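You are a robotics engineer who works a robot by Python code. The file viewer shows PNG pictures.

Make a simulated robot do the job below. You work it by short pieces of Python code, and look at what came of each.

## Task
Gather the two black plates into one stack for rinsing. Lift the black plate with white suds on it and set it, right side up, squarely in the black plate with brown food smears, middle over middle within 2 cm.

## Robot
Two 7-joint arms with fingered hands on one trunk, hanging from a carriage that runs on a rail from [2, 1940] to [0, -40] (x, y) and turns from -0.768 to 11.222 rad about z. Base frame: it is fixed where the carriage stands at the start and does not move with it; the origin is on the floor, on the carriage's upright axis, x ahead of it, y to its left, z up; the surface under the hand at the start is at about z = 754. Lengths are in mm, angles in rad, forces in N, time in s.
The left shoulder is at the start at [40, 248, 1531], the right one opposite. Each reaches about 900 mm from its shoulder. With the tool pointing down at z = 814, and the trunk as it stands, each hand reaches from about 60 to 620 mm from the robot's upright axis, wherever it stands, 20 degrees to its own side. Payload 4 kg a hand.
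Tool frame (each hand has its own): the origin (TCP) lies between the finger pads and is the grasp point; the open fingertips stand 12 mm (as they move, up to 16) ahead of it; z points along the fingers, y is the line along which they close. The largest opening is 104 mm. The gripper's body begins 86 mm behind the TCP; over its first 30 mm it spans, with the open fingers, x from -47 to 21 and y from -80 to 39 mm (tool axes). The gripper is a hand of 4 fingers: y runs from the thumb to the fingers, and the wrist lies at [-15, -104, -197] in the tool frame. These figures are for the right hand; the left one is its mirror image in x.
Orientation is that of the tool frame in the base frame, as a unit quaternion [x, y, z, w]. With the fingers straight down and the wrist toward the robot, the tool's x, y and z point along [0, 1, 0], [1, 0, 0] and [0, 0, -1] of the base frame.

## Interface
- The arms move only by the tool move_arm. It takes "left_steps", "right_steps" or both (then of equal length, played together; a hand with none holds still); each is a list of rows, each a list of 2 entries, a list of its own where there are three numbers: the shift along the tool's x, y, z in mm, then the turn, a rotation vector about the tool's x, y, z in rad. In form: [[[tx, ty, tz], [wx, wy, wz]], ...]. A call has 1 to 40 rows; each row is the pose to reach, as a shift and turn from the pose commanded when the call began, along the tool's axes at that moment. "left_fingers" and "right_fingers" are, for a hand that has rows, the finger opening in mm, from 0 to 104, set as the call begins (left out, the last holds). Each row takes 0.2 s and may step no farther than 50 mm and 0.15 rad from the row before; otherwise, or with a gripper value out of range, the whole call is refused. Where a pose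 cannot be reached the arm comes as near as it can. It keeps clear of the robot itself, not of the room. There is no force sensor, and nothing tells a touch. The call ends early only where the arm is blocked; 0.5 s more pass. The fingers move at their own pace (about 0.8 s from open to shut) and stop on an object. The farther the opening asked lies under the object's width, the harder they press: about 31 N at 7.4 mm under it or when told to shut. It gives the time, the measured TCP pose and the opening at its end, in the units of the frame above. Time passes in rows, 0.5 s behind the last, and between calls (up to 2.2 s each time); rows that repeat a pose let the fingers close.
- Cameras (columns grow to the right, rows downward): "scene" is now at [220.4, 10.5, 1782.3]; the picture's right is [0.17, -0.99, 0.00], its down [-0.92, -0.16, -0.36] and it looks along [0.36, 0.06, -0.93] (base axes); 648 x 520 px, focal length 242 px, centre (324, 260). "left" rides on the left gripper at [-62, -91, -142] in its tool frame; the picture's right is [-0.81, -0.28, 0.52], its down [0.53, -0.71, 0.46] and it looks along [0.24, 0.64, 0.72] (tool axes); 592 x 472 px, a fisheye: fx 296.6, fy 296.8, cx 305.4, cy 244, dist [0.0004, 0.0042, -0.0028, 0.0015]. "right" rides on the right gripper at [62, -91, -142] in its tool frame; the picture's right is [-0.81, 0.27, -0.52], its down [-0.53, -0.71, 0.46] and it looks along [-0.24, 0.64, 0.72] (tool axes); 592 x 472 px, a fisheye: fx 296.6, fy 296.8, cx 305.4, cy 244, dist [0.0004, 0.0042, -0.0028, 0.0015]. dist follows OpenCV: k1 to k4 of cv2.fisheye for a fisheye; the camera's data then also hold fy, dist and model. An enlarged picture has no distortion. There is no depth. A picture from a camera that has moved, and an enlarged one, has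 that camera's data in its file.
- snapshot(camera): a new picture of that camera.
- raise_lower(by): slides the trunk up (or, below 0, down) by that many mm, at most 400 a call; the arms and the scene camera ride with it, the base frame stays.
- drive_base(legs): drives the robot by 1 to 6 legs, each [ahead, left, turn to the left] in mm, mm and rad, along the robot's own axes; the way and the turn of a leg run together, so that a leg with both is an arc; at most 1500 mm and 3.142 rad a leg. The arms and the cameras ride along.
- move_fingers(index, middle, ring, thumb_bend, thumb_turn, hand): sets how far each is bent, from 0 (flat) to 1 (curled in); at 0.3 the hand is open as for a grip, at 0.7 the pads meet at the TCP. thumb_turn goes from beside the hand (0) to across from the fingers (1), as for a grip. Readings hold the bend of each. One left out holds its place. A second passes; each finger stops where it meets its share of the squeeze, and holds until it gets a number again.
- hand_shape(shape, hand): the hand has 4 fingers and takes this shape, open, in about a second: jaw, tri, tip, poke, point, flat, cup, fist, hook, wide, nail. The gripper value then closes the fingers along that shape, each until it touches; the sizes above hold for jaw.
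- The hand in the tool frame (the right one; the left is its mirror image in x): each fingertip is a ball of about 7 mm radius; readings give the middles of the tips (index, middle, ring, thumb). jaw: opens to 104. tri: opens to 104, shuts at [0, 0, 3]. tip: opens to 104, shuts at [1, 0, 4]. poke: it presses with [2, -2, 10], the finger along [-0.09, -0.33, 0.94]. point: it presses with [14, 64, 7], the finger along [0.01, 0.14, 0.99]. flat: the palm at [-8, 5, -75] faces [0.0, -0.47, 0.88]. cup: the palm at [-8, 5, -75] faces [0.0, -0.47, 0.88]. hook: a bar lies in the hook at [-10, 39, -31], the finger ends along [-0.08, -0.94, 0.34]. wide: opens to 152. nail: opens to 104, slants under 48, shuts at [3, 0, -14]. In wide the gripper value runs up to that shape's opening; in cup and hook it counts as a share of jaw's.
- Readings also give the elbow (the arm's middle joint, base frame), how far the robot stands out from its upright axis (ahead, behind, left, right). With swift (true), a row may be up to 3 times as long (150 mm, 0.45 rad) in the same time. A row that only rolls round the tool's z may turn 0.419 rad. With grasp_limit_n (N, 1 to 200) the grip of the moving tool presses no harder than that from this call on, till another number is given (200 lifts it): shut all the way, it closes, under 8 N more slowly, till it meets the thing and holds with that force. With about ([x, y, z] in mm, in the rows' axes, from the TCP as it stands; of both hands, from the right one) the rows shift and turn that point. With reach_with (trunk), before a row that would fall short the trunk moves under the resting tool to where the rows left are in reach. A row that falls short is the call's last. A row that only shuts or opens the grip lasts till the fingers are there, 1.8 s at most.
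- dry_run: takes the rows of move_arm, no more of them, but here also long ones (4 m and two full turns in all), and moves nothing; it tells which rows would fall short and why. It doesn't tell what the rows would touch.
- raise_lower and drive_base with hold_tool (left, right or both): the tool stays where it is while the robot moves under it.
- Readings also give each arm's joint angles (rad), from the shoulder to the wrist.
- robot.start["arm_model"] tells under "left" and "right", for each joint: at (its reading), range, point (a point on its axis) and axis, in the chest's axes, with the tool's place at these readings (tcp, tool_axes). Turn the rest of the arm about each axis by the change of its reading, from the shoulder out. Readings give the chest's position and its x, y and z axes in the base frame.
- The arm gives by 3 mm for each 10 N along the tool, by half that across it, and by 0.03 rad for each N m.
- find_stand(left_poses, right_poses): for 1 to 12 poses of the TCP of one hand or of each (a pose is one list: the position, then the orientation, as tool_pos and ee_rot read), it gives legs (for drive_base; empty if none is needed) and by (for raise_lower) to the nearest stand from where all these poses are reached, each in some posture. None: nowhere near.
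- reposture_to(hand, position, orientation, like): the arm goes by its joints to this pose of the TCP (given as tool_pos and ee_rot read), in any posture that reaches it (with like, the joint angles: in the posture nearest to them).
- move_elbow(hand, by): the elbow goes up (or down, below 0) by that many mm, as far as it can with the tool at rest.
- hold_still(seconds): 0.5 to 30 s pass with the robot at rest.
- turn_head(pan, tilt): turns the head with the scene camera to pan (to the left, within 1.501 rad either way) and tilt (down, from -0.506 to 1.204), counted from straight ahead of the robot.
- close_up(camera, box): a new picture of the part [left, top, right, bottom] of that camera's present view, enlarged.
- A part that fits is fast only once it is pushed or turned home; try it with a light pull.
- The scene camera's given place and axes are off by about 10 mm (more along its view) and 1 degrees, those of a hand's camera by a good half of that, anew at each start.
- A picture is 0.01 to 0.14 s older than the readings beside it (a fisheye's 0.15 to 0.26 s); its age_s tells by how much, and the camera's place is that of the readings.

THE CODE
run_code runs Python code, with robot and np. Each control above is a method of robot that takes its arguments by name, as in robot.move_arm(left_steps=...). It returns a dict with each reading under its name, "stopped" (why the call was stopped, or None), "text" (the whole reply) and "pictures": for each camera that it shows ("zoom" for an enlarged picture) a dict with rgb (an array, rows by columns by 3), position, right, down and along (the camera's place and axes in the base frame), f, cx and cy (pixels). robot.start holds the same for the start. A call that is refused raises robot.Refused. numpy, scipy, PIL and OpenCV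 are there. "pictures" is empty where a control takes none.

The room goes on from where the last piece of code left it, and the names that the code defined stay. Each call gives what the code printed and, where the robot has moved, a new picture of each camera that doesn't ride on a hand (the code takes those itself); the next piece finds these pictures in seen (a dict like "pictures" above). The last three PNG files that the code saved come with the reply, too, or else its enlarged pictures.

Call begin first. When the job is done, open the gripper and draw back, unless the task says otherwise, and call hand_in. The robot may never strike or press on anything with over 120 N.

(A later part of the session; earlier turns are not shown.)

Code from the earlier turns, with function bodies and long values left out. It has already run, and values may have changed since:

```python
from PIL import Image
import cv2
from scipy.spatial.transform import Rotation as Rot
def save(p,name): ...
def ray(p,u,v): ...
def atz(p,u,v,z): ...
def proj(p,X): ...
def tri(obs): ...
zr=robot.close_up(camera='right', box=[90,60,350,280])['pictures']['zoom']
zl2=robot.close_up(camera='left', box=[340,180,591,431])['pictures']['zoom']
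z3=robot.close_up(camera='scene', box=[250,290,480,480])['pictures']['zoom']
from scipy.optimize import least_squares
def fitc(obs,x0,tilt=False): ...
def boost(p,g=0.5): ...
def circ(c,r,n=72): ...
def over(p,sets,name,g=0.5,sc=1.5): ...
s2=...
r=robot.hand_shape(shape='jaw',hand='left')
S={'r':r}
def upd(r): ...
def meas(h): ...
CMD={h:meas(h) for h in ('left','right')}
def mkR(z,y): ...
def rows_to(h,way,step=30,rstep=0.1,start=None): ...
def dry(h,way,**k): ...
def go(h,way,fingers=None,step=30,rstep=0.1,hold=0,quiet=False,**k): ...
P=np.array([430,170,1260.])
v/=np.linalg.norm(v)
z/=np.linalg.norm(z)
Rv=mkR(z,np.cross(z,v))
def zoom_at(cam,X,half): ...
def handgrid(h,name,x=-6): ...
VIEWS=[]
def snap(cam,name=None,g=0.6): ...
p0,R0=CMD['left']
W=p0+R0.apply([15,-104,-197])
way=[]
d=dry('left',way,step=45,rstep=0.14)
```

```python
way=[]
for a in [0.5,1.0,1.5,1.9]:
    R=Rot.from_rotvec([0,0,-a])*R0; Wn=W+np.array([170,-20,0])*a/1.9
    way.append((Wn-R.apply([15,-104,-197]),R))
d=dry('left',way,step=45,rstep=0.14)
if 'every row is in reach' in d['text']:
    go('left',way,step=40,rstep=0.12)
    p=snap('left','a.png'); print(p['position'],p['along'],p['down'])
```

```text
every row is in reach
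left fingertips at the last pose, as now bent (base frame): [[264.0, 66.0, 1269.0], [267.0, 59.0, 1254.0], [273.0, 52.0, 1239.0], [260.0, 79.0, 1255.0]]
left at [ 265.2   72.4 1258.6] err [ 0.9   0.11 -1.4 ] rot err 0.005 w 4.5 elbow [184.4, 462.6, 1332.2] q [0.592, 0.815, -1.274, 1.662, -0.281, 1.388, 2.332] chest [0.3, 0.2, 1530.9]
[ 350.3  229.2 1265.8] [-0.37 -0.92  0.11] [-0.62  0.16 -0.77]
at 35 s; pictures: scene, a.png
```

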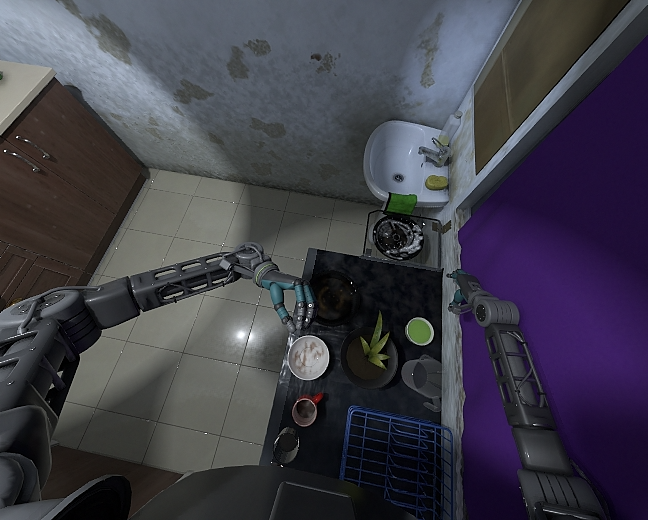

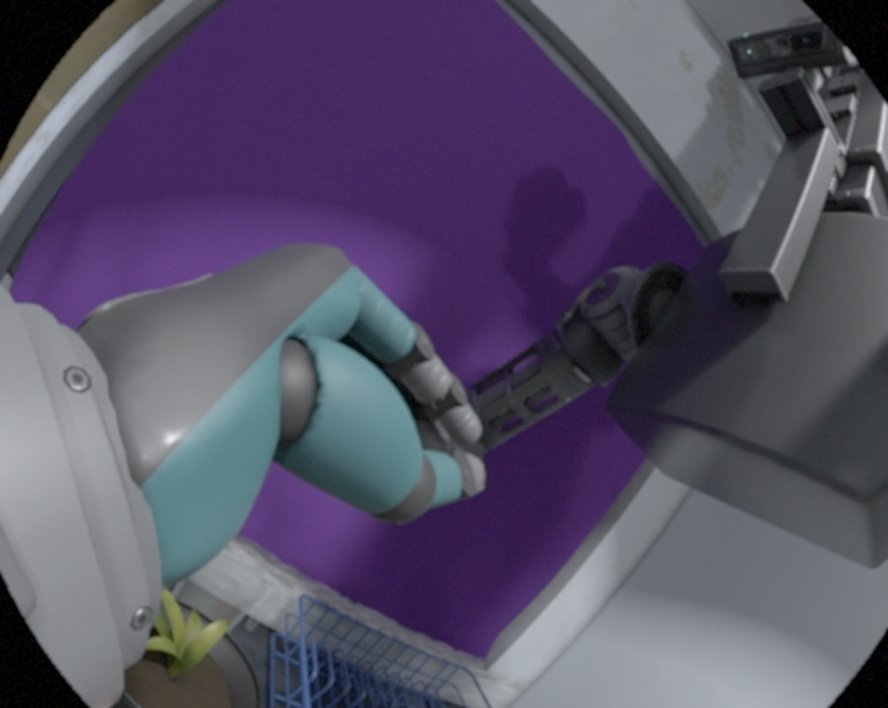

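```python
d=ray(p,405,272); o=p['position']; print('trunk corner',o+d*(100-o[0])/d[0])
AM=robot.start['arm_model']
def fk(h,q):
    m=AM[h]; R=np.eye(3); t=np.zeros(3); pts=[]
    for i in range(7):
        a=np.array(m['axis'][i]); a/=np.linalg.norm(a); c=np.array(m['point'][i]); pts.append(R@c+t)
        Ri=Rot.from_rotvec(a*(q[i]-m['at'][i])).as_matrix()
        t=R@(c-Ri@c)+t; R=R@Ri
    return R@np.array(m['tcp'])+t, R@np.array(m['tool_axes']).T, pts
def ik(h,P,R,st,q0=None,n=6):
    y,hd,z=st; Rz=Rot.from_rotvec([0,0,hd]); o=np.array([0,y,z])
    Pl=Rz.inv().apply(np.array(P)-o); Rl=(Rz.inv()*R).as_matrix()
    rg=np.array(AM[h]['range']); best=None; rs=np.random.RandomState(0)
    for k in range(n):
        qs=np.array(q0 if q0 is not None else AM[h]['at'])+(rs.randn(7)*0.6 if k else 0); qs=np.clip(qs,rg[:,0]+.11,rg[:,1]-.11)
        def res(q):
            p,Rm,_=fk(h,q); return np.r_[p-Pl,300*Rot.from_matrix(Rl.T@Rm).as_rotvec(),0.3*(q-qs)]
        s=least_squares(res,qs,bounds=(rg[:,0]+.1,rg[:,1]-.1),max_nfev=60); e=np.linalg.norm(s.fun[:6])
        if best is None or e<best[0]-0.5: best=(e,s.x)
        if e<0.5: break
    pts=[Rz.apply(x)+o for x in fk(h,best[1])[2]]
    return best[0],best[1],pts
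print(fk('left',S['r']['left_joint angles'])[0]+S['r']['chest position'],S['r']['left_tool_pos'])
def gR(az,th):
    # az: direction from plate centre to the grasp point; th: tilt down
    e=np.array([np.cos(az),np.sin(az),0]); up=np.array([0,0,1.])
    return mkR(-e*np.cos(th)-up*np.sin(th), e*np.sin(th)-up*np.cos(th))
for h,sts in (('left',[(0,-0.4,1200),(100,-0.6,1200),(100,-0.75,1150),(0,-0.75,1200)]),('right',[(150,0.6,1200),(150,0.3,1150),(100,0,1150),(200,1.0,1200)])):
  for st in sts:
    for az in (90,120,150):
        a=np.radians(az); Pg=np.array([785,-243,775])+112*np.array([np.cos(a),np.sin(a),0])
        e,q,pts=ik(h,Pg,gR(a,np.radians(40)),st,n=3)
        print(h,st,az,'e %.0f'%e,q,pts[3].round())
```

```text
trunk corner [ 100.    -61.15 1360.52]
[ 265.49   72.94 1258.81] [265.2, 72.4, 1258.6]
left (0, -0.4, 1200) 90 e 36 [ 1.16 -0.02  0.29  0.18 -0.06 -1.2   1.89] [ 420.   95. 1098.]
left (0, -0.4, 1200) 120 e 0 [ 0.85 -0.16  0.14  0.74 -0.07 -1.39  2.5 ] [ 356.   69. 1010.]
left (0, -0.4, 1200) 150 e 51 [ 0.73 -0.3   0.21  0.92 -0.26 -1.4   2.9 ] [310.  40. 988.]
left (100, -0.6, 1200) 90 e 31 [ 1.17  0.04  0.49  0.18 -0.23 -1.18  1.99] [ 444.  132. 1098.]
left (100, -0.6, 1200) 120 e 0 [ 0.9  -0.18  0.42  0.7  -0.31 -1.35  2.56] [ 369.   92. 1022.]
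left (100, -0.6, 1200) 150 e 0 [ 1.22  0.18 -1.55  0.7   1.23 -1.1  -2.47] [ 441.  134. 1088.]
left (100, -0.75, 1150) 90 e 0 [ 1.02  0.21  0.2   0.54  0.14 -1.48  2.03] [ 457.  113. 1010.]
left (100, -0.75, 1150) 120 e 0 [ 0.79 -0.18  0.54  1.12 -0.35 -1.59  2.47] [351.  55. 942.]
left (100, -0.75, 1150) 150 e 0 [ 1.24  0.55 -1.48  1.12  1.18 -1.22 -2.28] [ 499.  169. 1057.]
left (0, -0.75, 1200) 90 e 0 [ 0.76  0.28  0.32  0.82  0.19 -1.55  1.9 ] [437.  67. 995.]
left (0, -0.75, 1200) 120 e 0 [ 0.66 -0.2   0.74  1.31 -0.38 -1.57  2.22] [326. -24. 959.]
left (0, -0.75, 1200) 150 e 0 [ 0.95  0.79 -1.24  1.39  1.   -1.22 -2.3 ] [ 494.  166. 1063.]
right (150, 0.6, 1200) 90 e 0 [ 0.82  0.73 -0.38  0.6   0.55 -1.48 -1.36] [ 457.  -91. 1050.]
right (150, 0.6, 1200) 120 e 0 [ 0.27  1.07 -0.36  1.32  0.88 -1.43 -1.51] [ 391. -222. 1049.]
right (150, 0.6, 1200) 150 e 0 [-0.24  1.57 -0.37  1.63  1.27 -0.9  -1.79] [ 377. -286. 1184.]
right (150, 0.3, 1150) 90 e 25 [ 1.27  0.33 -0.98  0.18  0.82 -1.36 -1.42] [ 428.  -63. 1072.]
right (150, 0.3, 1150) 120 e 0 [ 0.86  0.7  -0.75  1.08  0.74 -1.56 -1.64] [ 373. -197.  997.]
right (150, 0.3, 1150) 150 e 0 [ 0.79  1.1  -0.98  1.48  1.05 -1.33 -1.98] [ 320. -302. 1044.]
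right (100, 0, 1150) 90 e 86 [ 1.32 -0.04 -1.25  0.18  0.97 -1.27 -1.34] [ 355. -107. 1078.]
right (100, 0, 1150) 120 e 6 [ 1.28 -0.04 -1.09  0.18  0.82 -1.29 -1.84] [ 353. -109. 1070.]
right (100, 0, 1150) 150 e 0 [ 1.16  0.54 -1.34  1.11  1.05 -1.33 -2.03] [ 312. -289. 1040.]
right (200, 1.0, 1200) 90 e 0 [-0.46  1.1   0.52  0.97  0.99 -1.4  -1.32] [ 461.  -90. 1069.]
right (200, 1.0, 1200) 120 e 0 [-0.92  0.85  0.87  1.47  0.94 -1.34 -1.68] [ 371. -162. 1065.]
right (200, 1.0, 1200) 150 e 0 [-0.15  1.99 -1.44  1.65  0.26  0.12 -0.25] [ 501.  -51. 1303.]
at 35 s; pictures: none, as the robot has not moved
```

```python
wayb=way[::-1][1:]+[(p0,R0)]
go('left',wayb,step=40,rstep=0.12)
r=upd(robot.turn_head(pan=1.45,tilt=0.95)); 
p=snap('scene','a.png',g=0.8)
r=upd(robot.turn_head(pan=-0.3,tilt=1.0)); 
p=snap('scene','b.png',g=0.8)
```

```text
left at [ 431.5  169.7 1259. ] err [ 1.5 -0.3 -1. ] rot err 0.005 w 4.5 elbow [-98.9, 341.0, 1248.5] q [-0.562, 0.295, -0.148, 2.086, 0.318, 0.414, 1.063] chest [0.3, 0.2, 1531.1]
at 43 s; pictures: scene, a.png, b.png
```

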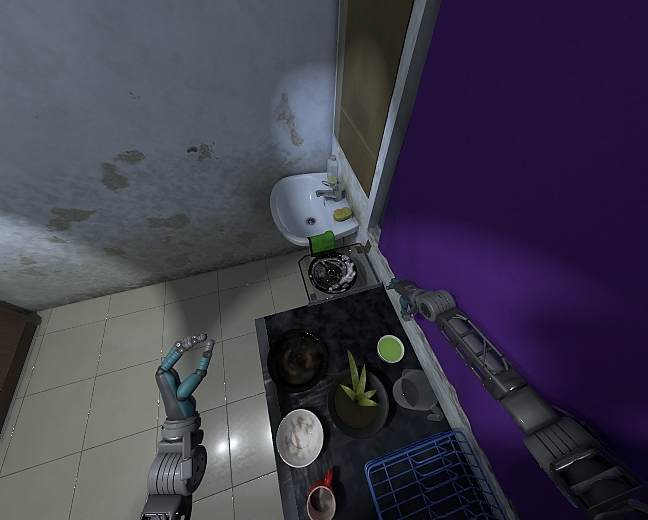

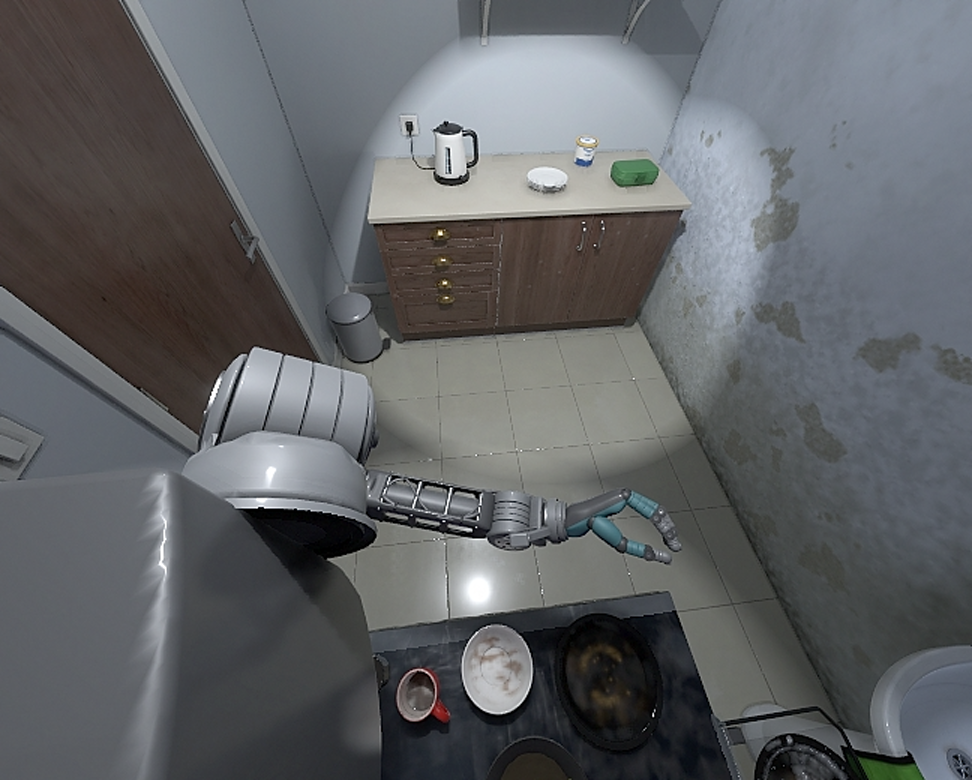

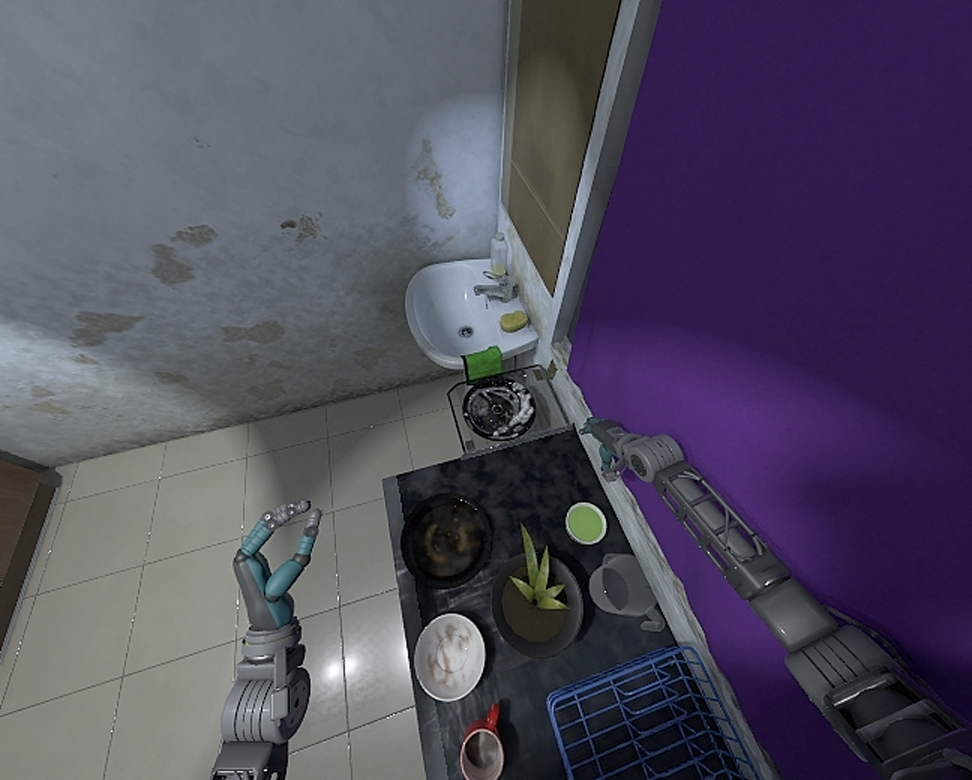

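```python
pa=VIEWS[-2]; pb=VIEWS[-1]
print('wall foot',atz(pa,322/1.5,362/1.5,0),atz(pa,335/1.5,368/1.5,0))
print('leaf',tri([(z3,365,57),(zl2,528,7),(pb,524/1.5,524/1.5)]))
Rd=Rot.from_quat([0.7071,0.7071,0,0])
go('right',[([500,-340,1000],Rd)],fingers=30)
p=snap('right','a.png')
go('right',[([480,-230,1080],Rd)])
p=snap('right','b.png')
go('left',[([450,250,1290],None)])
```

```text
wall foot [-698.98 1709.78    0.  ] [-609.57 1648.55    0.  ]
leaf (array([ 406.18, -172.79,  860.24]), [np.float64(0.7713210660881593), np.float64(1.896102360648947), np.float64(2.4266440286406668)])
right at [ 499.7 -339.6  999.6] err [-0.3  0.4 -0.4] rot err 0.002 w 35.3 elbow [49.0, -402.4, 1246.5] q [-0.073, 0.515, -0.155, 1.676, 0.347, -0.881, 0.243] chest [0.4, 0.2, 1531.1]
right at [ 479.  -227.4 1080.8] err [-1.   2.6  0.8] rot err 0.002 w 28.9 elbow [49.7, -361.7, 1223.5] q [-0.073, 0.384, -0.257, 1.99, 0.113, -1.199, 0.405] chest [0.0, -1.6, 1531.6]
left at [ 450.8  250.7 1289. ] err [ 0.8  0.7 -1. ] rot err 0.005 w 4.5 elbow [-90.5, 395.1, 1269.1] q [-0.564, 0.468, 0.023, 2.108, 0.422, 0.382, 1.203] chest [0.0, -1.6, 1531.6]
at 50 s; pictures: scene, a.png, b.png
```

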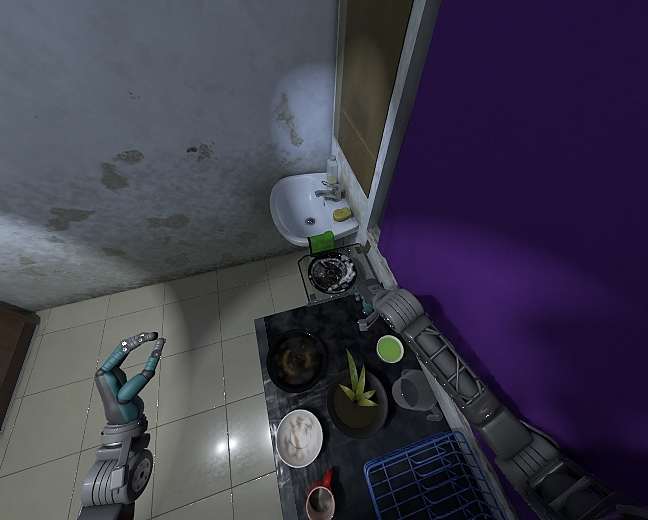

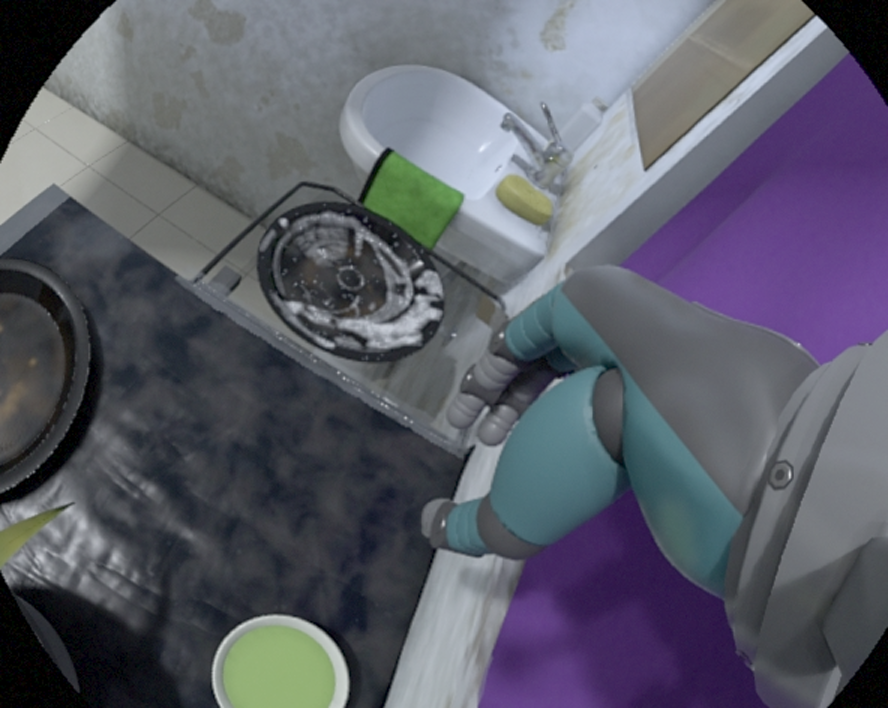

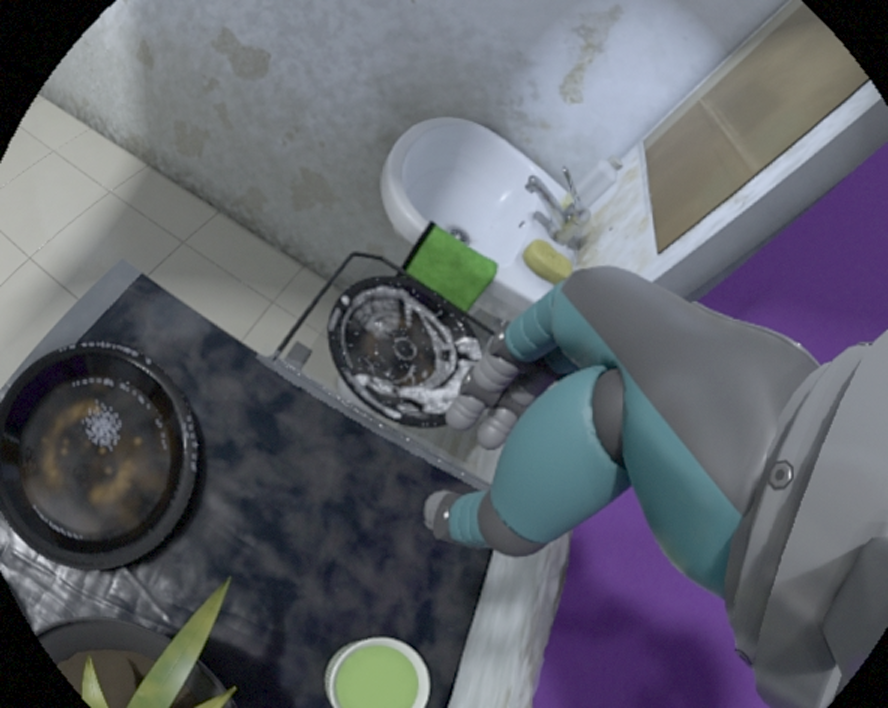

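```python
def resync():
    for h in ('left','right'): CMD[h]=meas(h)
r=upd(robot.drive_base(legs=[[0,220,0],[0,0,0.8]])); resync(); print(r['text'])
r=upd(robot.turn_head(pan=-1.1,tilt=1.1))
```

```text
clock: 53.2
left_tool_pos: [134.0, 721.4, 1290.6]
left_ee_rot: [0.162, 0.669, 0.163, 0.707]
left_gripper_width: 4.5
left_shape: jaw
left_bend: [0.68, 0.68, 0.69, 0.68, 1.0]
left_fingertips: [[-5.9, 9.0, 3.6], [11.4, 9.0, 3.8], [28.3, 9.8, -0.3], [0.2, -9.5, 3.6]]
left_joint angles: [-0.564, 0.468, 0.024, 2.11, 0.422, 0.382, 1.203]
left_elbow: [-343.1, 431.5, 1267.5]
right_tool_pos: [495.9, 407.1, 1080.5]
right_ee_rot: [0.376, 0.926, -0.001, 0.0]
right_gripper_width: 29.0
right_shape: jaw
right_bend: [0.59, 0.58, 0.59, 0.59, 1.0]
right_fingertips: [[6.1, 21.6, 4.6], [-11.3, 22.1, 3.7], [-27.2, 21.8, 0.1], [-0.3, -21.9, 3.6]]
right_joint angles: [-0.072, 0.382, -0.257, 1.991, 0.112, -1.204, 0.405]
right_elbow: [290.9, 3.4, 1225.2]
trunk travel left (down, up): [-653.0, 110.0]
robot x, y, heading: [0.3, 221.9, 0.8]
stands out: [538.0, 157.0, 466.0, 434.0]
chest position: [0.2, 222.4, 1530.6]
chest axes: [[0.6973, 0.7168, 0.0], [-0.7168, 0.6973, 0.0002], [0.0001, -0.0001, 1.0]]
head pan, tilt: [-0.298, 1.0]
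at 55 s; pictures: scene
```

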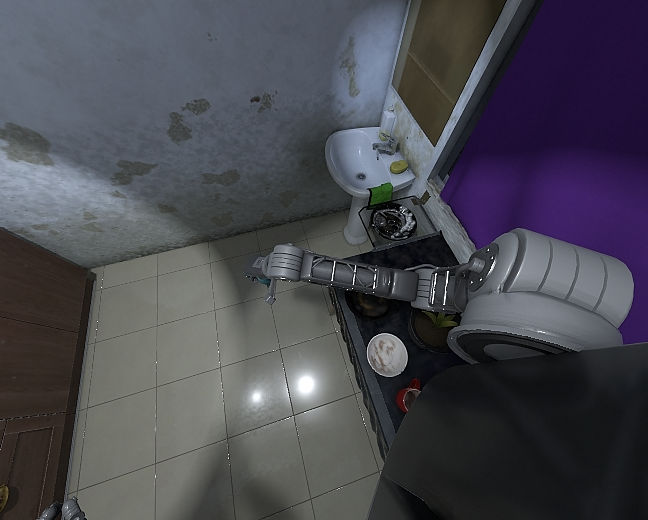

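```python
Rg=gR(np.pi/2,np.radians(40))
way=[([560,250,1150],Rg)]
d=dry('right',way)
if 'every row is in reach' in d['text']:
    go('right',way)
    r=upd(robot.raise_lower(by=-150)); resync(); print(r['right_tool_pos'],r['right_elbow'],r['left_tool_pos'],r['left_elbow'])
    r=upd(robot.raise_lower(by=-150,hold_tool='right')); resync(); print(r['text'])
    p=snap('right','a.png')
```

```text
every row is in reach
right fingertips at the last pose, as now bent (base frame): [[556.0, 260.0, 1131.0], [573.0, 260.0, 1131.0], [589.0, 263.0, 1133.0], [561.0, 232.0, 1165.0]]
right at [ 562.3  249.3 1149.6] err [ 2.3 -0.7 -0.4] rot err 0.007 w 29.0 elbow [450.6, 4.1, 1329.1] q [0.419, 0.822, -0.515, 1.747, 0.838, -1.918, -0.305] chest [-0.3, 221.5, 1529.9]
[561.6, 250.3, 999.5] [451.1, 4.4, 1181.4] [134.7, 720.8, 1140.1] [-347.8, 434.2, 1121.4]
clock: 63.7
left_tool_pos: [134.2, 720.6, 990.0]
left_ee_rot: [0.162, 0.669, 0.163, 0.707]
left_gripper_width: 4.5
left_shape: jaw
left_bend: [0.68, 0.68, 0.69, 0.68, 1.0]
left_fingertips: [[-5.9, 9.0, 3.6], [11.4, 9.0, 3.8], [28.3, 9.8, -0.3], [0.2, -9.5, 3.6]]
left_joint angles: [-0.565, 0.468, 0.024, 2.11, 0.426, 0.38, 1.199]
left_elbow: [-345.1, 436.5, 968.2]
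right_tool_pos: [560.8, 249.2, 999.9]
right_ee_rot: [0.002, 0.906, -0.424, 0.002]
right_gripper_width: 29.0
right_shape: jaw
right_bend: [0.59, 0.58, 0.59, 0.59, 1.0]
right_fingertips: [[6.1, 21.6, 4.6], [-11.3, 22.1, 3.7], [-27.2, 21.8, 0.1], [-0.3, -21.9, 3.6]]
right_joint angles: [0.902, 1.072, -0.826, 1.876, 1.286, -2.012, -0.12]
right_elbow: [507.3, -4.4, 1141.3]
trunk travel left (down, up): [-353.0, 410.0]
robot x, y, heading: [0.3, 221.9, 0.8]
stands out: [540.0, 158.0, 467.0, 603.0]
chest position: [0.3, 222.1, 1231.9]
chest axes: [[0.6973, 0.7168, 0.0], [-0.7168, 0.6973, 0.0], [0.0, 0.0, 1.0]]
head pan, tilt: [-1.1, 1.1]
at 64 s; pictures: scene, a.png
```

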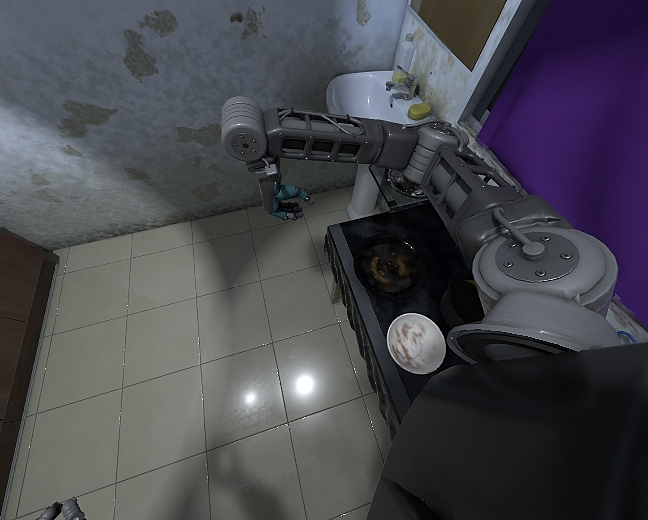

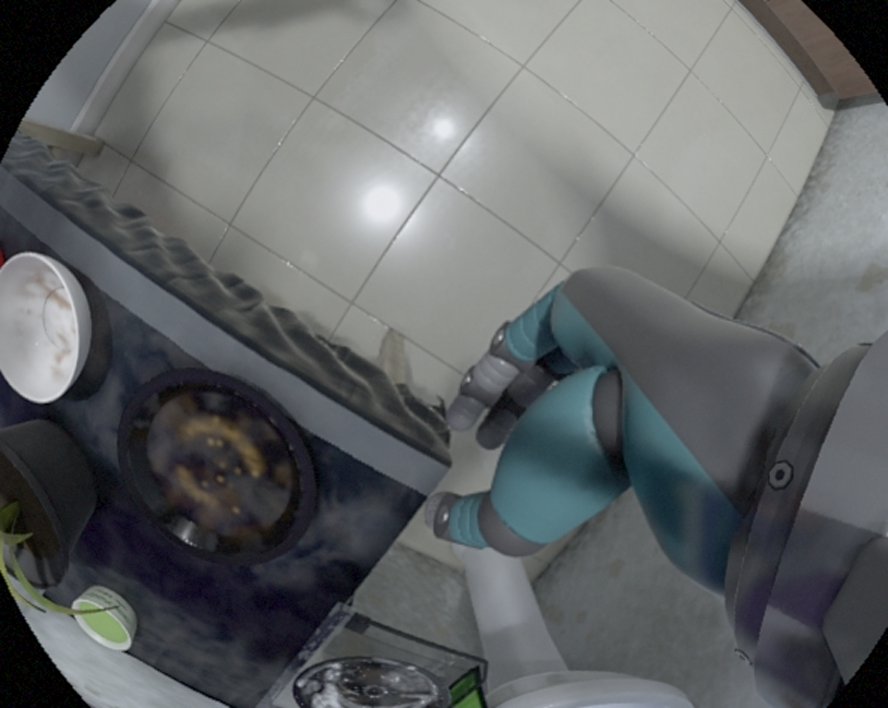

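```python
def G(az,th): return gR(np.radians(az),np.radians(th))
plan=[([560,170,900],G(90,45)),([490,70,900],G(90,55)),([600,0,920],G(110,45)),([700,-20,900],G(90,40)),([770,-80,880],G(90,40)),([760,-200,900],G(100,50)),([680,-170,900],G(135,45))]
d=dry('right',plan,step=50,rstep=0.15)
ZV=[]
if 'every row is in reach' in d['text']:
    ims=[]
    for w in plan:
        go('right',[w],hold=1); p=snap('right'); ims.append(boost(p,0.6))
        for nm,C in (('d',[444,14,770]),('s',[785,-243,770])):
            uv=proj(p,circ(C,135)); 
            if uv[:,0].min()>-20 and uv[:,0].max()<612 and uv[:,1].min()>-20 and uv[:,1].max()<492:
                b=[int(max(0,uv[:,0].min())),int(max(0,uv[:,1].min())),int(min(591,uv[:,0].max())),int(min(471,uv[:,1].max()))]
                q=dict(robot.close_up(camera='right',box=b)['pictures']['zoom']); q['pose']=meas('right'); q['cam']='right'; q['nm']=nm; q['iv']=len(VIEWS)-1; ZV.append(q)
    ims.append(ims[-1]*0)
    Image.fromarray(np.vstack([np.hstack(ims[:2]),np.hstack(ims[2:4])])).save('a.png')
    Image.fromarray(np.vstack([np.hstack(ims[4:6]),np.hstack(ims[6:8])])).save('b.png')
    print([(q['nm'],q['iv']) for q in ZV])
```

```text
every row is in reach
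right fingertips at the last pose, as now bent (base frame): [[668.0, -165.0, 880.0], [680.0, -153.0, 880.0], [689.0, -139.0, 883.0], [694.0, -182.0, 912.0]]
right at [559.7 170.4 899.4] err [-0.3  0.4 -0.6] rot err 0.004 w 29.0 elbow [477.2, -95.7, 1178.7] q [0.63, 1.393, -0.89, 1.997, 1.307, -1.539, -0.201] chest [0.5, 222.3, 1232.4]
right at [490.3  71.2 900.1] err [0.3 1.2 0.1] rot err 0.007 w 29.0 elbow [397.5, -171.3, 1324.8] q [0.557, 1.967, -1.124, 2.339, 1.473, -0.929, -0.286] chest [-0.6, 221.3, 1234.1]
right at [600.1   0.6 919.7] err [ 0.1  0.6 -0.3] rot err 0.010 w 29.0 elbow [406.0, -164.1, 1323.9] q [0.52, 1.946, -1.045, 2.061, 1.538, -1.082, -0.871] chest [-0.6, 221.4, 1234.1]
right at [700.7 -18.8 900.3] err [0.7 1.2 0.3] rot err 0.006 w 29.0 elbow [454.4, -133.3, 1236.4] q [0.506, 1.616, -0.887, 1.552, 1.456, -1.347, -0.78] chest [-0.7, 221.3, 1234.1]
right at [769.9 -79.5 878.3] err [-0.1  0.5 -1.7] rot err 0.007 w 29.0 elbow [470.5, -108.5, 1195.5] q [0.543, 1.456, -0.845, 1.141, 1.4, -1.358, -1.082] chest [-0.6, 221.4, 1234.1]
right at [ 761.5 -197.8  899.5] err [ 1.5  2.2 -0.5] rot err 0.007 w 29.0 elbow [446.2, -144.6, 1255.1] q [0.401, 1.703, -1.023, 1.03, 1.977, -1.126, -1.662] chest [-0.6, 221.5, 1234.1]
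right at [ 680.6 -169.7  897.2] err [ 0.6  0.3 -2.8] rot err 0.006 w 29.0 elbow [392.7, -162.1, 1353.8] q [0.412, 2.056, -1.29, 1.695, 1.904, -0.717, -1.929] chest [-0.6, 221.4, 1234.1]
[('d', 6), ('d', 7), ('d', 8), ('d', 9), ('s', 9), ('s', 10), ('s', 11), ('s', 12)]
at 75 s; pictures: scene, a.png, b.png
```

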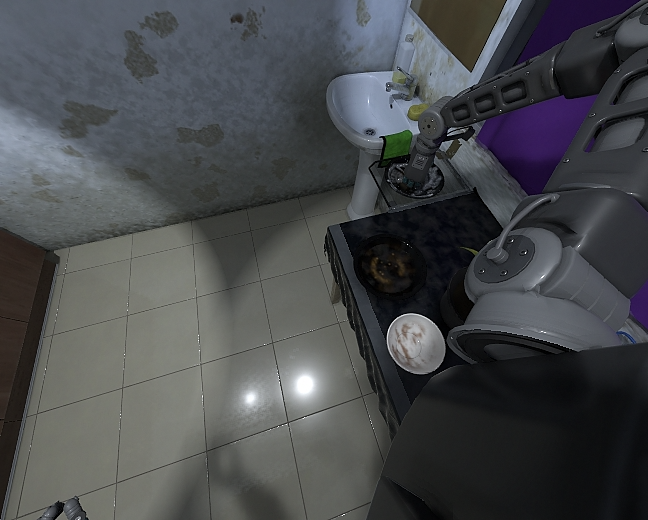

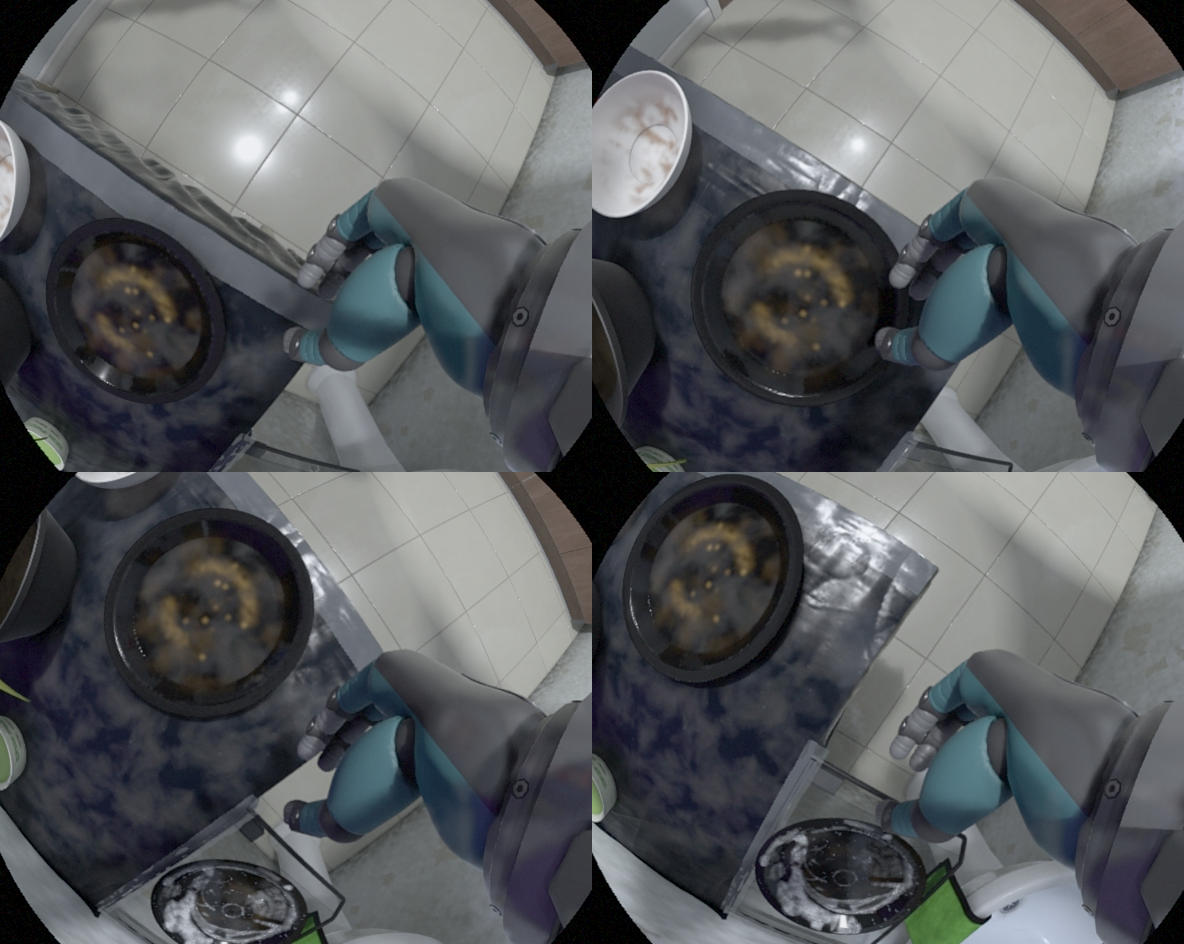

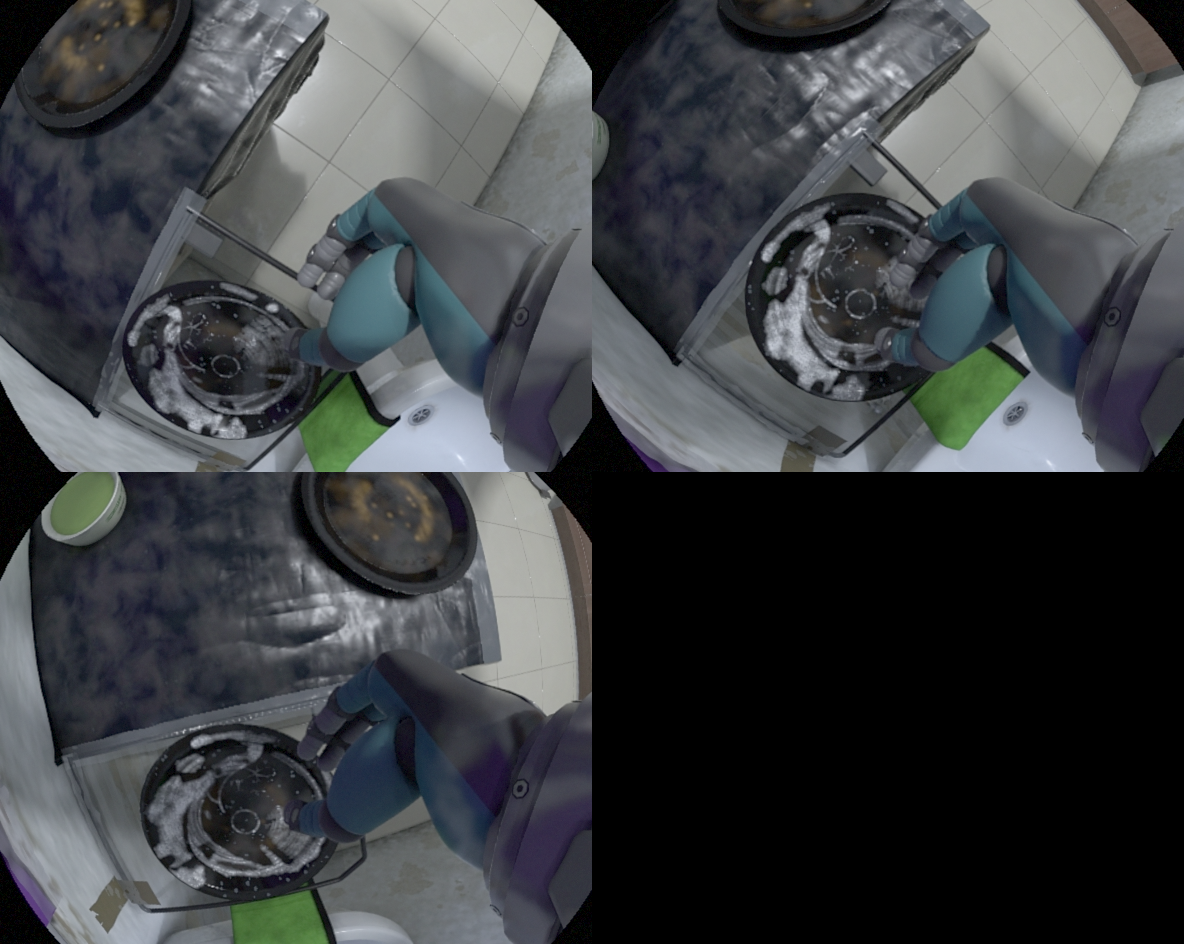

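```python
RV=[p for p in VIEWS if p['cam']=='right']; print(len(RV))
mask=np.full((472,592),255,np.uint8)
cv2.fillPoly(mask,[np.array([[280,250],[375,170],[440,175],[560,225],[592,220],[592,472],[490,472],[480,410],[410,350],[350,385],[275,370]])],0)
yy,xx=np.mgrid[:472,:592]; mask[np.hypot(xx-305,yy-244)>315]=0
sift=cv2.SIFT_create(contrastThreshold=0.012)
F=[]
for p in RV:
    g=cv2.cvtColor(boost(p,0.6),cv2.COLOR_RGB2GRAY); k,dsc=sift.detectAndCompute(g,mask)
    uv=np.array([x.pt for x in k])-0.25; K=np.array([[p['f'],0,p['cx']],[0,p['fy'],p['cy']],[0,0,1.]])
    xy=cv2.fisheye.undistortPoints(uv[None],K,np.array(p['dist'],float))[0]; c=np.c_[xy,np.ones(len(xy))]; c/=np.linalg.norm(c,axis=1)[:,None]
    F.append((uv,dsc,c))
def Mc(p): return np.stack([p['right'],p['down'],p['along']],1)
bf=cv2.BFMatcher(); M=[]
for i in range(len(RV)):
    for j in range(i+1,len(RV)):
        m=[a for a,b in bf.knnMatch(F[i][1],F[j][1],k=2) if a.distance<0.75*b.distance]
        if not m: continue
        a=np.array([x.queryIdx for x in m]); b=np.array([x.trainIdx for x in m])
        da=F[i][2][a]@Mc(RV[i]).T; db=F[j][2][b]@Mc(RV[j]).T; t=RV[j]['position']-RV[i]['position']; t=t/np.linalg.norm(t)
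        n=np.cross(t,da); n/=np.linalg.norm(n,axis=1)[:,None]; e=(n*db).sum(1); ok=abs(e)<0.035
        if ok.sum()>5: M.append((i,j,a[ok],b[ok]))
print([(i,j,len(a)) for i,j,a,b in M])
def campose(p,x,dv=np.zeros(6)):
    Mx=Mc(p); return p['position']+Mx@x[:3]+dv[:3], Rot.from_rotvec(dv[3:]).as_matrix()@Mx@Rot.from_rotvec(x[3:6]).as_matrix()
def res(x):
    C=[campose(p,x,x[6+6*i:12+6*i]) for i,p in enumerate(RV)]; r=[]
    for i,j,a,b in M:
        da=F[i][2][a]@C[i][1].T; db=F[j][2][b]@C[j][1].T; t=C[j][0]-C[i][0]; t/=np.linalg.norm(t)
        na=np.cross(t,da); nb=np.cross(t,db)
        e=(na*db).sum(1)/np.sqrt((na**2).sum(1)+(nb**2).sum(1))*297/0.4
        r.append(np.sign(e)*np.sqrt(2*np.log1p(e**2/2)))
    dv=x[6:].reshape(-1,6); r+= [x[:3]/5,x[3:6]/0.012,dv[:,:3].ravel()/0.8,dv[:,3:].ravel()/0.003]
    return np.concatenate(r)
s=least_squares(res,np.zeros(6+6*len(RV)),x_scale=np.tile([1,1,1,.003,.003,.003],len(RV)+1)); XH=s.x[:6]
print('hand-eye',XH[:3],XH[3:]*1000,'median',np.median(abs(s.fun)))
cov=np.linalg.inv(s.jac.T@s.jac); print('sd',np.sqrt(np.diag(cov))[:6]*[1,1,1,1000,1000,1000])
print(s.x[6:].reshape(-1,6)*[1,1,1,1000,1000,1000])
for i,p in enumerate(RV): p['dv']=s.x[6+6*i:12+6*i]
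def cor(p):
    dv=p.get('dv',VIEWS[p['iv']].get('dv',np.zeros(6)) if 'iv' in p else np.zeros(6))
    o,Mx=campose(p,XH,dv); q=dict(p); q['position']=o; q['right'],q['down'],q['along']=Mx.T; return q
for k,nm in ((5,'a.png'),(6,'b.png'),(7,'c.png')): Image.fromarray(cv2.resize(boost(ZV[k],0.6),None,fx=1.5,fy=1.5,interpolation=cv2.INTER_CUBIC)).save(nm)
```

```text
10
[(0, 1, 261), (0, 2, 12), (0, 3, 17), (0, 4, 9), (0, 5, 20), (0, 6, 44), (0, 7, 42), (0, 8, 64), (0, 9, 71), (1, 2, 23), (1, 3, 26), (1, 4, 24), (1, 5, 50), (1, 6, 66), (1, 7, 50), (1, 8, 70), (1, 9, 81), (2, 3, 176), (2, 4, 85), (2, 5, 84), (2, 6, 44), (2, 7, 21), (2, 8, 16), (2, 9, 8), (3, 4, 98), (3, 5, 85), (3, 6, 55), (3, 7, 22), (3, 8, 15), (3, 9, 10), (4, 5, 111), (4, 6, 40), (4, 7, 17), (4, 8, 27), (4, 9, 16), (5, 6, 146), (5, 7, 54), (5, 8, 35), (5, 9, 54), (6, 7, 161), (6, 8, 58), (6, 9, 34), (7, 8, 119), (7, 9, 66), (8, 9, 183)]
hand-eye [ 1.21 -5.63 -3.82] [-2.1  -4.67  6.77] median 0.3656788381587565
sd [0.55 0.68 2.03 1.26 1.46 1.85]
[[-0.22 -0.57  0.59  0.69  0.12  0.09]
 [ 0.17  0.32  0.15  0.45  1.2   1.51]
 [-0.31  0.66 -0.15  1.01 -0.14  0.32]
 [ 1.02 -0.06 -0.64 -6.91  1.45 -0.71]
 [-0.29 -0.65  0.27  1.42 -1.26 -0.24]
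 [ 0.72 -0.93 -0.82  1.68 -4.45 -1.26]
 [ 0.02  0.59  0.6   2.04  1.98 -1.36]
 [-0.61  0.53  0.66  2.67  0.82  0.12]
 [-1.08 -0.07 -0.95  1.49 -0.46  0.7 ]
 [ 0.57  0.19  0.28 -0.89  0.1   1.08]]
at 75 s; pictures: a.png, b.png, c.png
```

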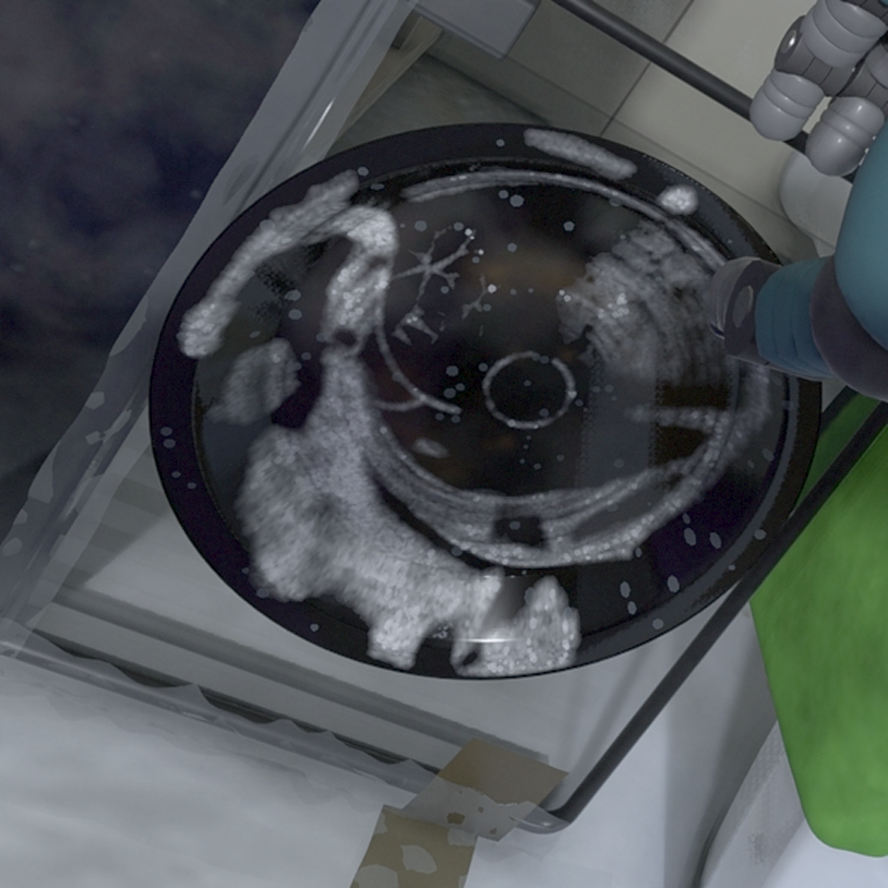

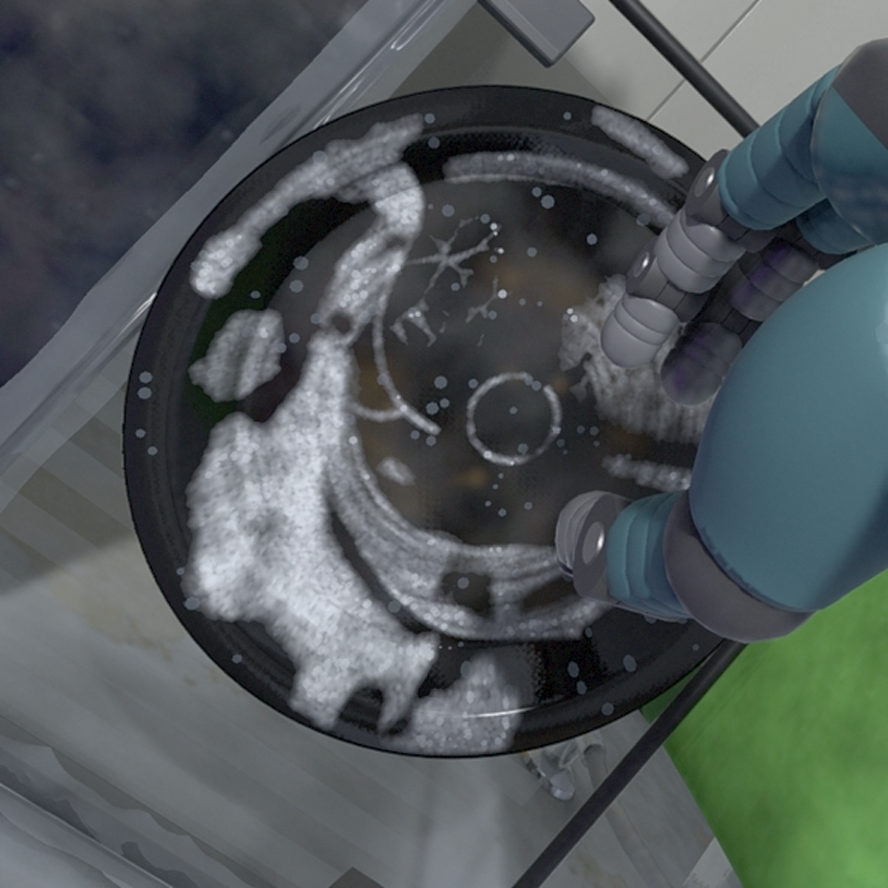

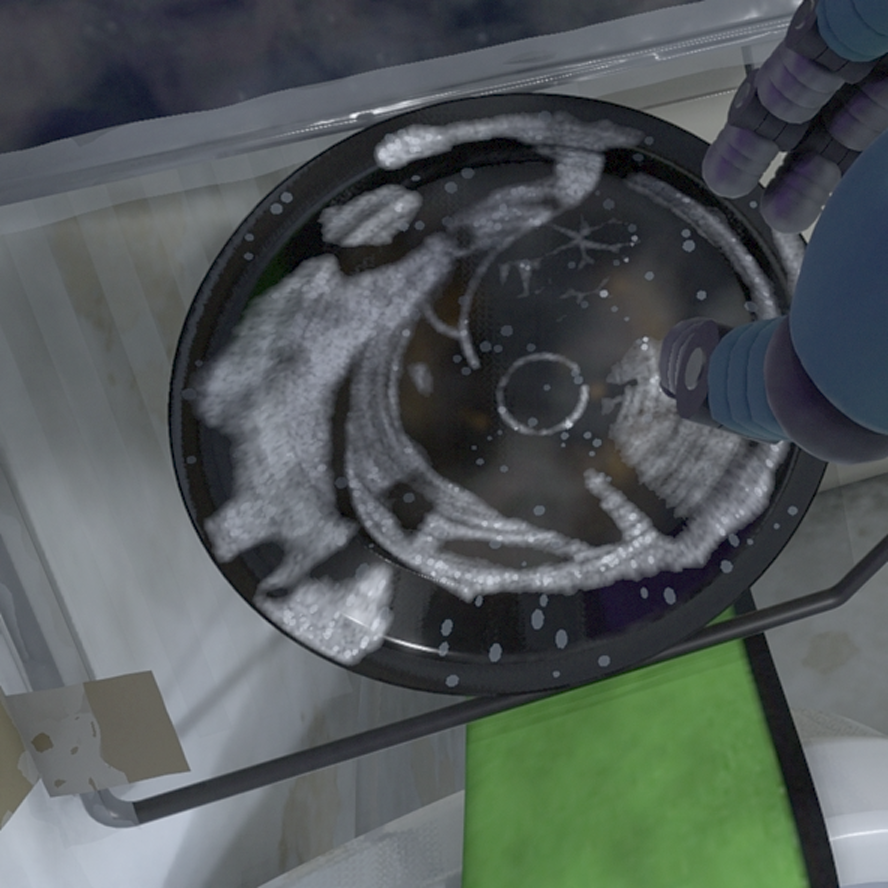

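```python
A,B,C=[cor(ZV[k]) for k in (5,6,7)]; ZR=cor(zr)
def f15(u,v): return ((u+.5)/1.5-.5,(v+.5)/1.5-.5)
def T(*o):
    X,e=tri([(p,*f15(u,v)) for p,u,v in o]); return X.round(1),np.round(e,1)
print('ring',T((A,529,390),(B,514,418),(C,542,393),(ZR,546,482)))
print('star',T((A,428,268),(B,446,260),(C,582,240)))
print('dot floor',T((A,569,226),(B,592,239),(C,702,295)))
print('dot floor2',T((A,517,201),(B,548,202),(C,688,246)))
print('rim dot',T((A,167,431),(B,146,377),(C,287,197)))
print('rim dot',T((A,314,627),(B,237,659),(C,191,459)))
print('rim dot',T((A,500,143),(B,567,116)))
print('rim dot',T((A,632,607),(B,608,709),(C,453,680)))
print('rim dot',T((A,678,199),(ZR,399,357)))
print('rail corner wall',T((A,560,820),(C,135,813)))
print('tape corner',T((A,568,772),(C,190,771)))
print('tape corner',T((A,475,738),(C,152,671),(B,352,868)))
print('block',T((A,503,56),(B,550,67)))
def F15(L): return [f15(*x) for x in L]
sa=F15([(149,400),(165,320),(215,240),(300,177),(400,137),(500,122),(600,137),(700,183),(770,245),(820,400),(805,480),(700,600),(600,660),(490,679),(380,660),(260,596),(180,503)])
sb=F15([(123,430),(140,330),(200,222),(300,135),(400,95),(490,85),(600,104),(680,145),(640,715),(550,747),(460,758),(350,740),(240,678),(165,586)])
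sc=F15([(169,430),(190,310),(250,210),(350,136),(450,100),(530,93),(620,106),(700,140),(826,470),(790,545),(720,620),(600,680),(500,695),(400,682),(290,632),(205,545)])
xs,f=fitc([(A,sa),(B,sb),(C,sc),(ZR,s2)],[786,-241,770,115]);print(xs,f.round(1))
for k,nm in ((0,'a.png'),(1,'b.png'),(2,'c.png')): Image.fromarray(cv2.resize(boost(ZV[k],0.5),None,fx=1.5,fy=1.5,interpolation=cv2.INTER_CUBIC)).save(nm)
```

```text
ring (array([ 781.1, -236.8,  757.1]), array([1. , 0.8, 1.3, 1.3]))
star (array([ 723. , -208.1,  761.6]), array([0.3, 0.8, 0.7]))
dot floor (array([ 756.7, -168.5,  760.6]), array([0.1, 0.3, 0.4]))
dot floor2 (array([ 735.9, -169.8,  760.2]), array([0.1, 0.1, 0.2]))
rim dot (array([ 678.3, -294.9,  778.6]), array([0.2, 0.2, 0.4]))
rim dot (array([ 759.9, -348.9,  778.6]), array([0.1, 0.3, 0.4]))
rim dot (array([ 718.6, -145.3,  778.1]), array([0., 0.]))
rim dot (array([ 864.1, -285.7,  786. ]), array([7. , 4.8, 2.2]))
rim dot (array([ 780.8, -133.5,  773.8]), array([0.1, 0.1]))
rail corner wall (array([ 905.4, -419. ,  762.4]), array([0.4, 0.4]))
tape corner (array([ 896., -397.,  760.]), array([0.2, 0.2]))
tape corner (array([ 850.1, -397.9,  758.9]), array([0.2, 0.5, 0.6]))
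block (array([ 704.6, -131.9,  742.3]), array([0.4, 0.4]))
[ 776.69 -240.33  774.92  117.92] [ 1.9  1.5  0.8 -1.2 -1.5 -0.5 -0.9 -1.4 -0.9 -1.8 -0.9 -3.8  1.5  2.5
 -0.3 -2.1 -0.7  0.2  0.9  1.2  1.7  1.4  1.   0.5 -0.2  2.7  0.5 -0.3
 -1.3 -2.  -1.8 -1.1 -1.5 -0.4 -0.5  0.   0.1  0.1  0.1  2.   3.4  4.
  2.6  1.  -1.  -1.8 -1.1 -0.8 -0.6 -1.2 -1.  -1.2 -2.4 -1.   1.6  4.2
  2.4  0.3 -1.7 -0.6 -0.7]
at 75 s; pictures: a.png, b.png, c.png
```

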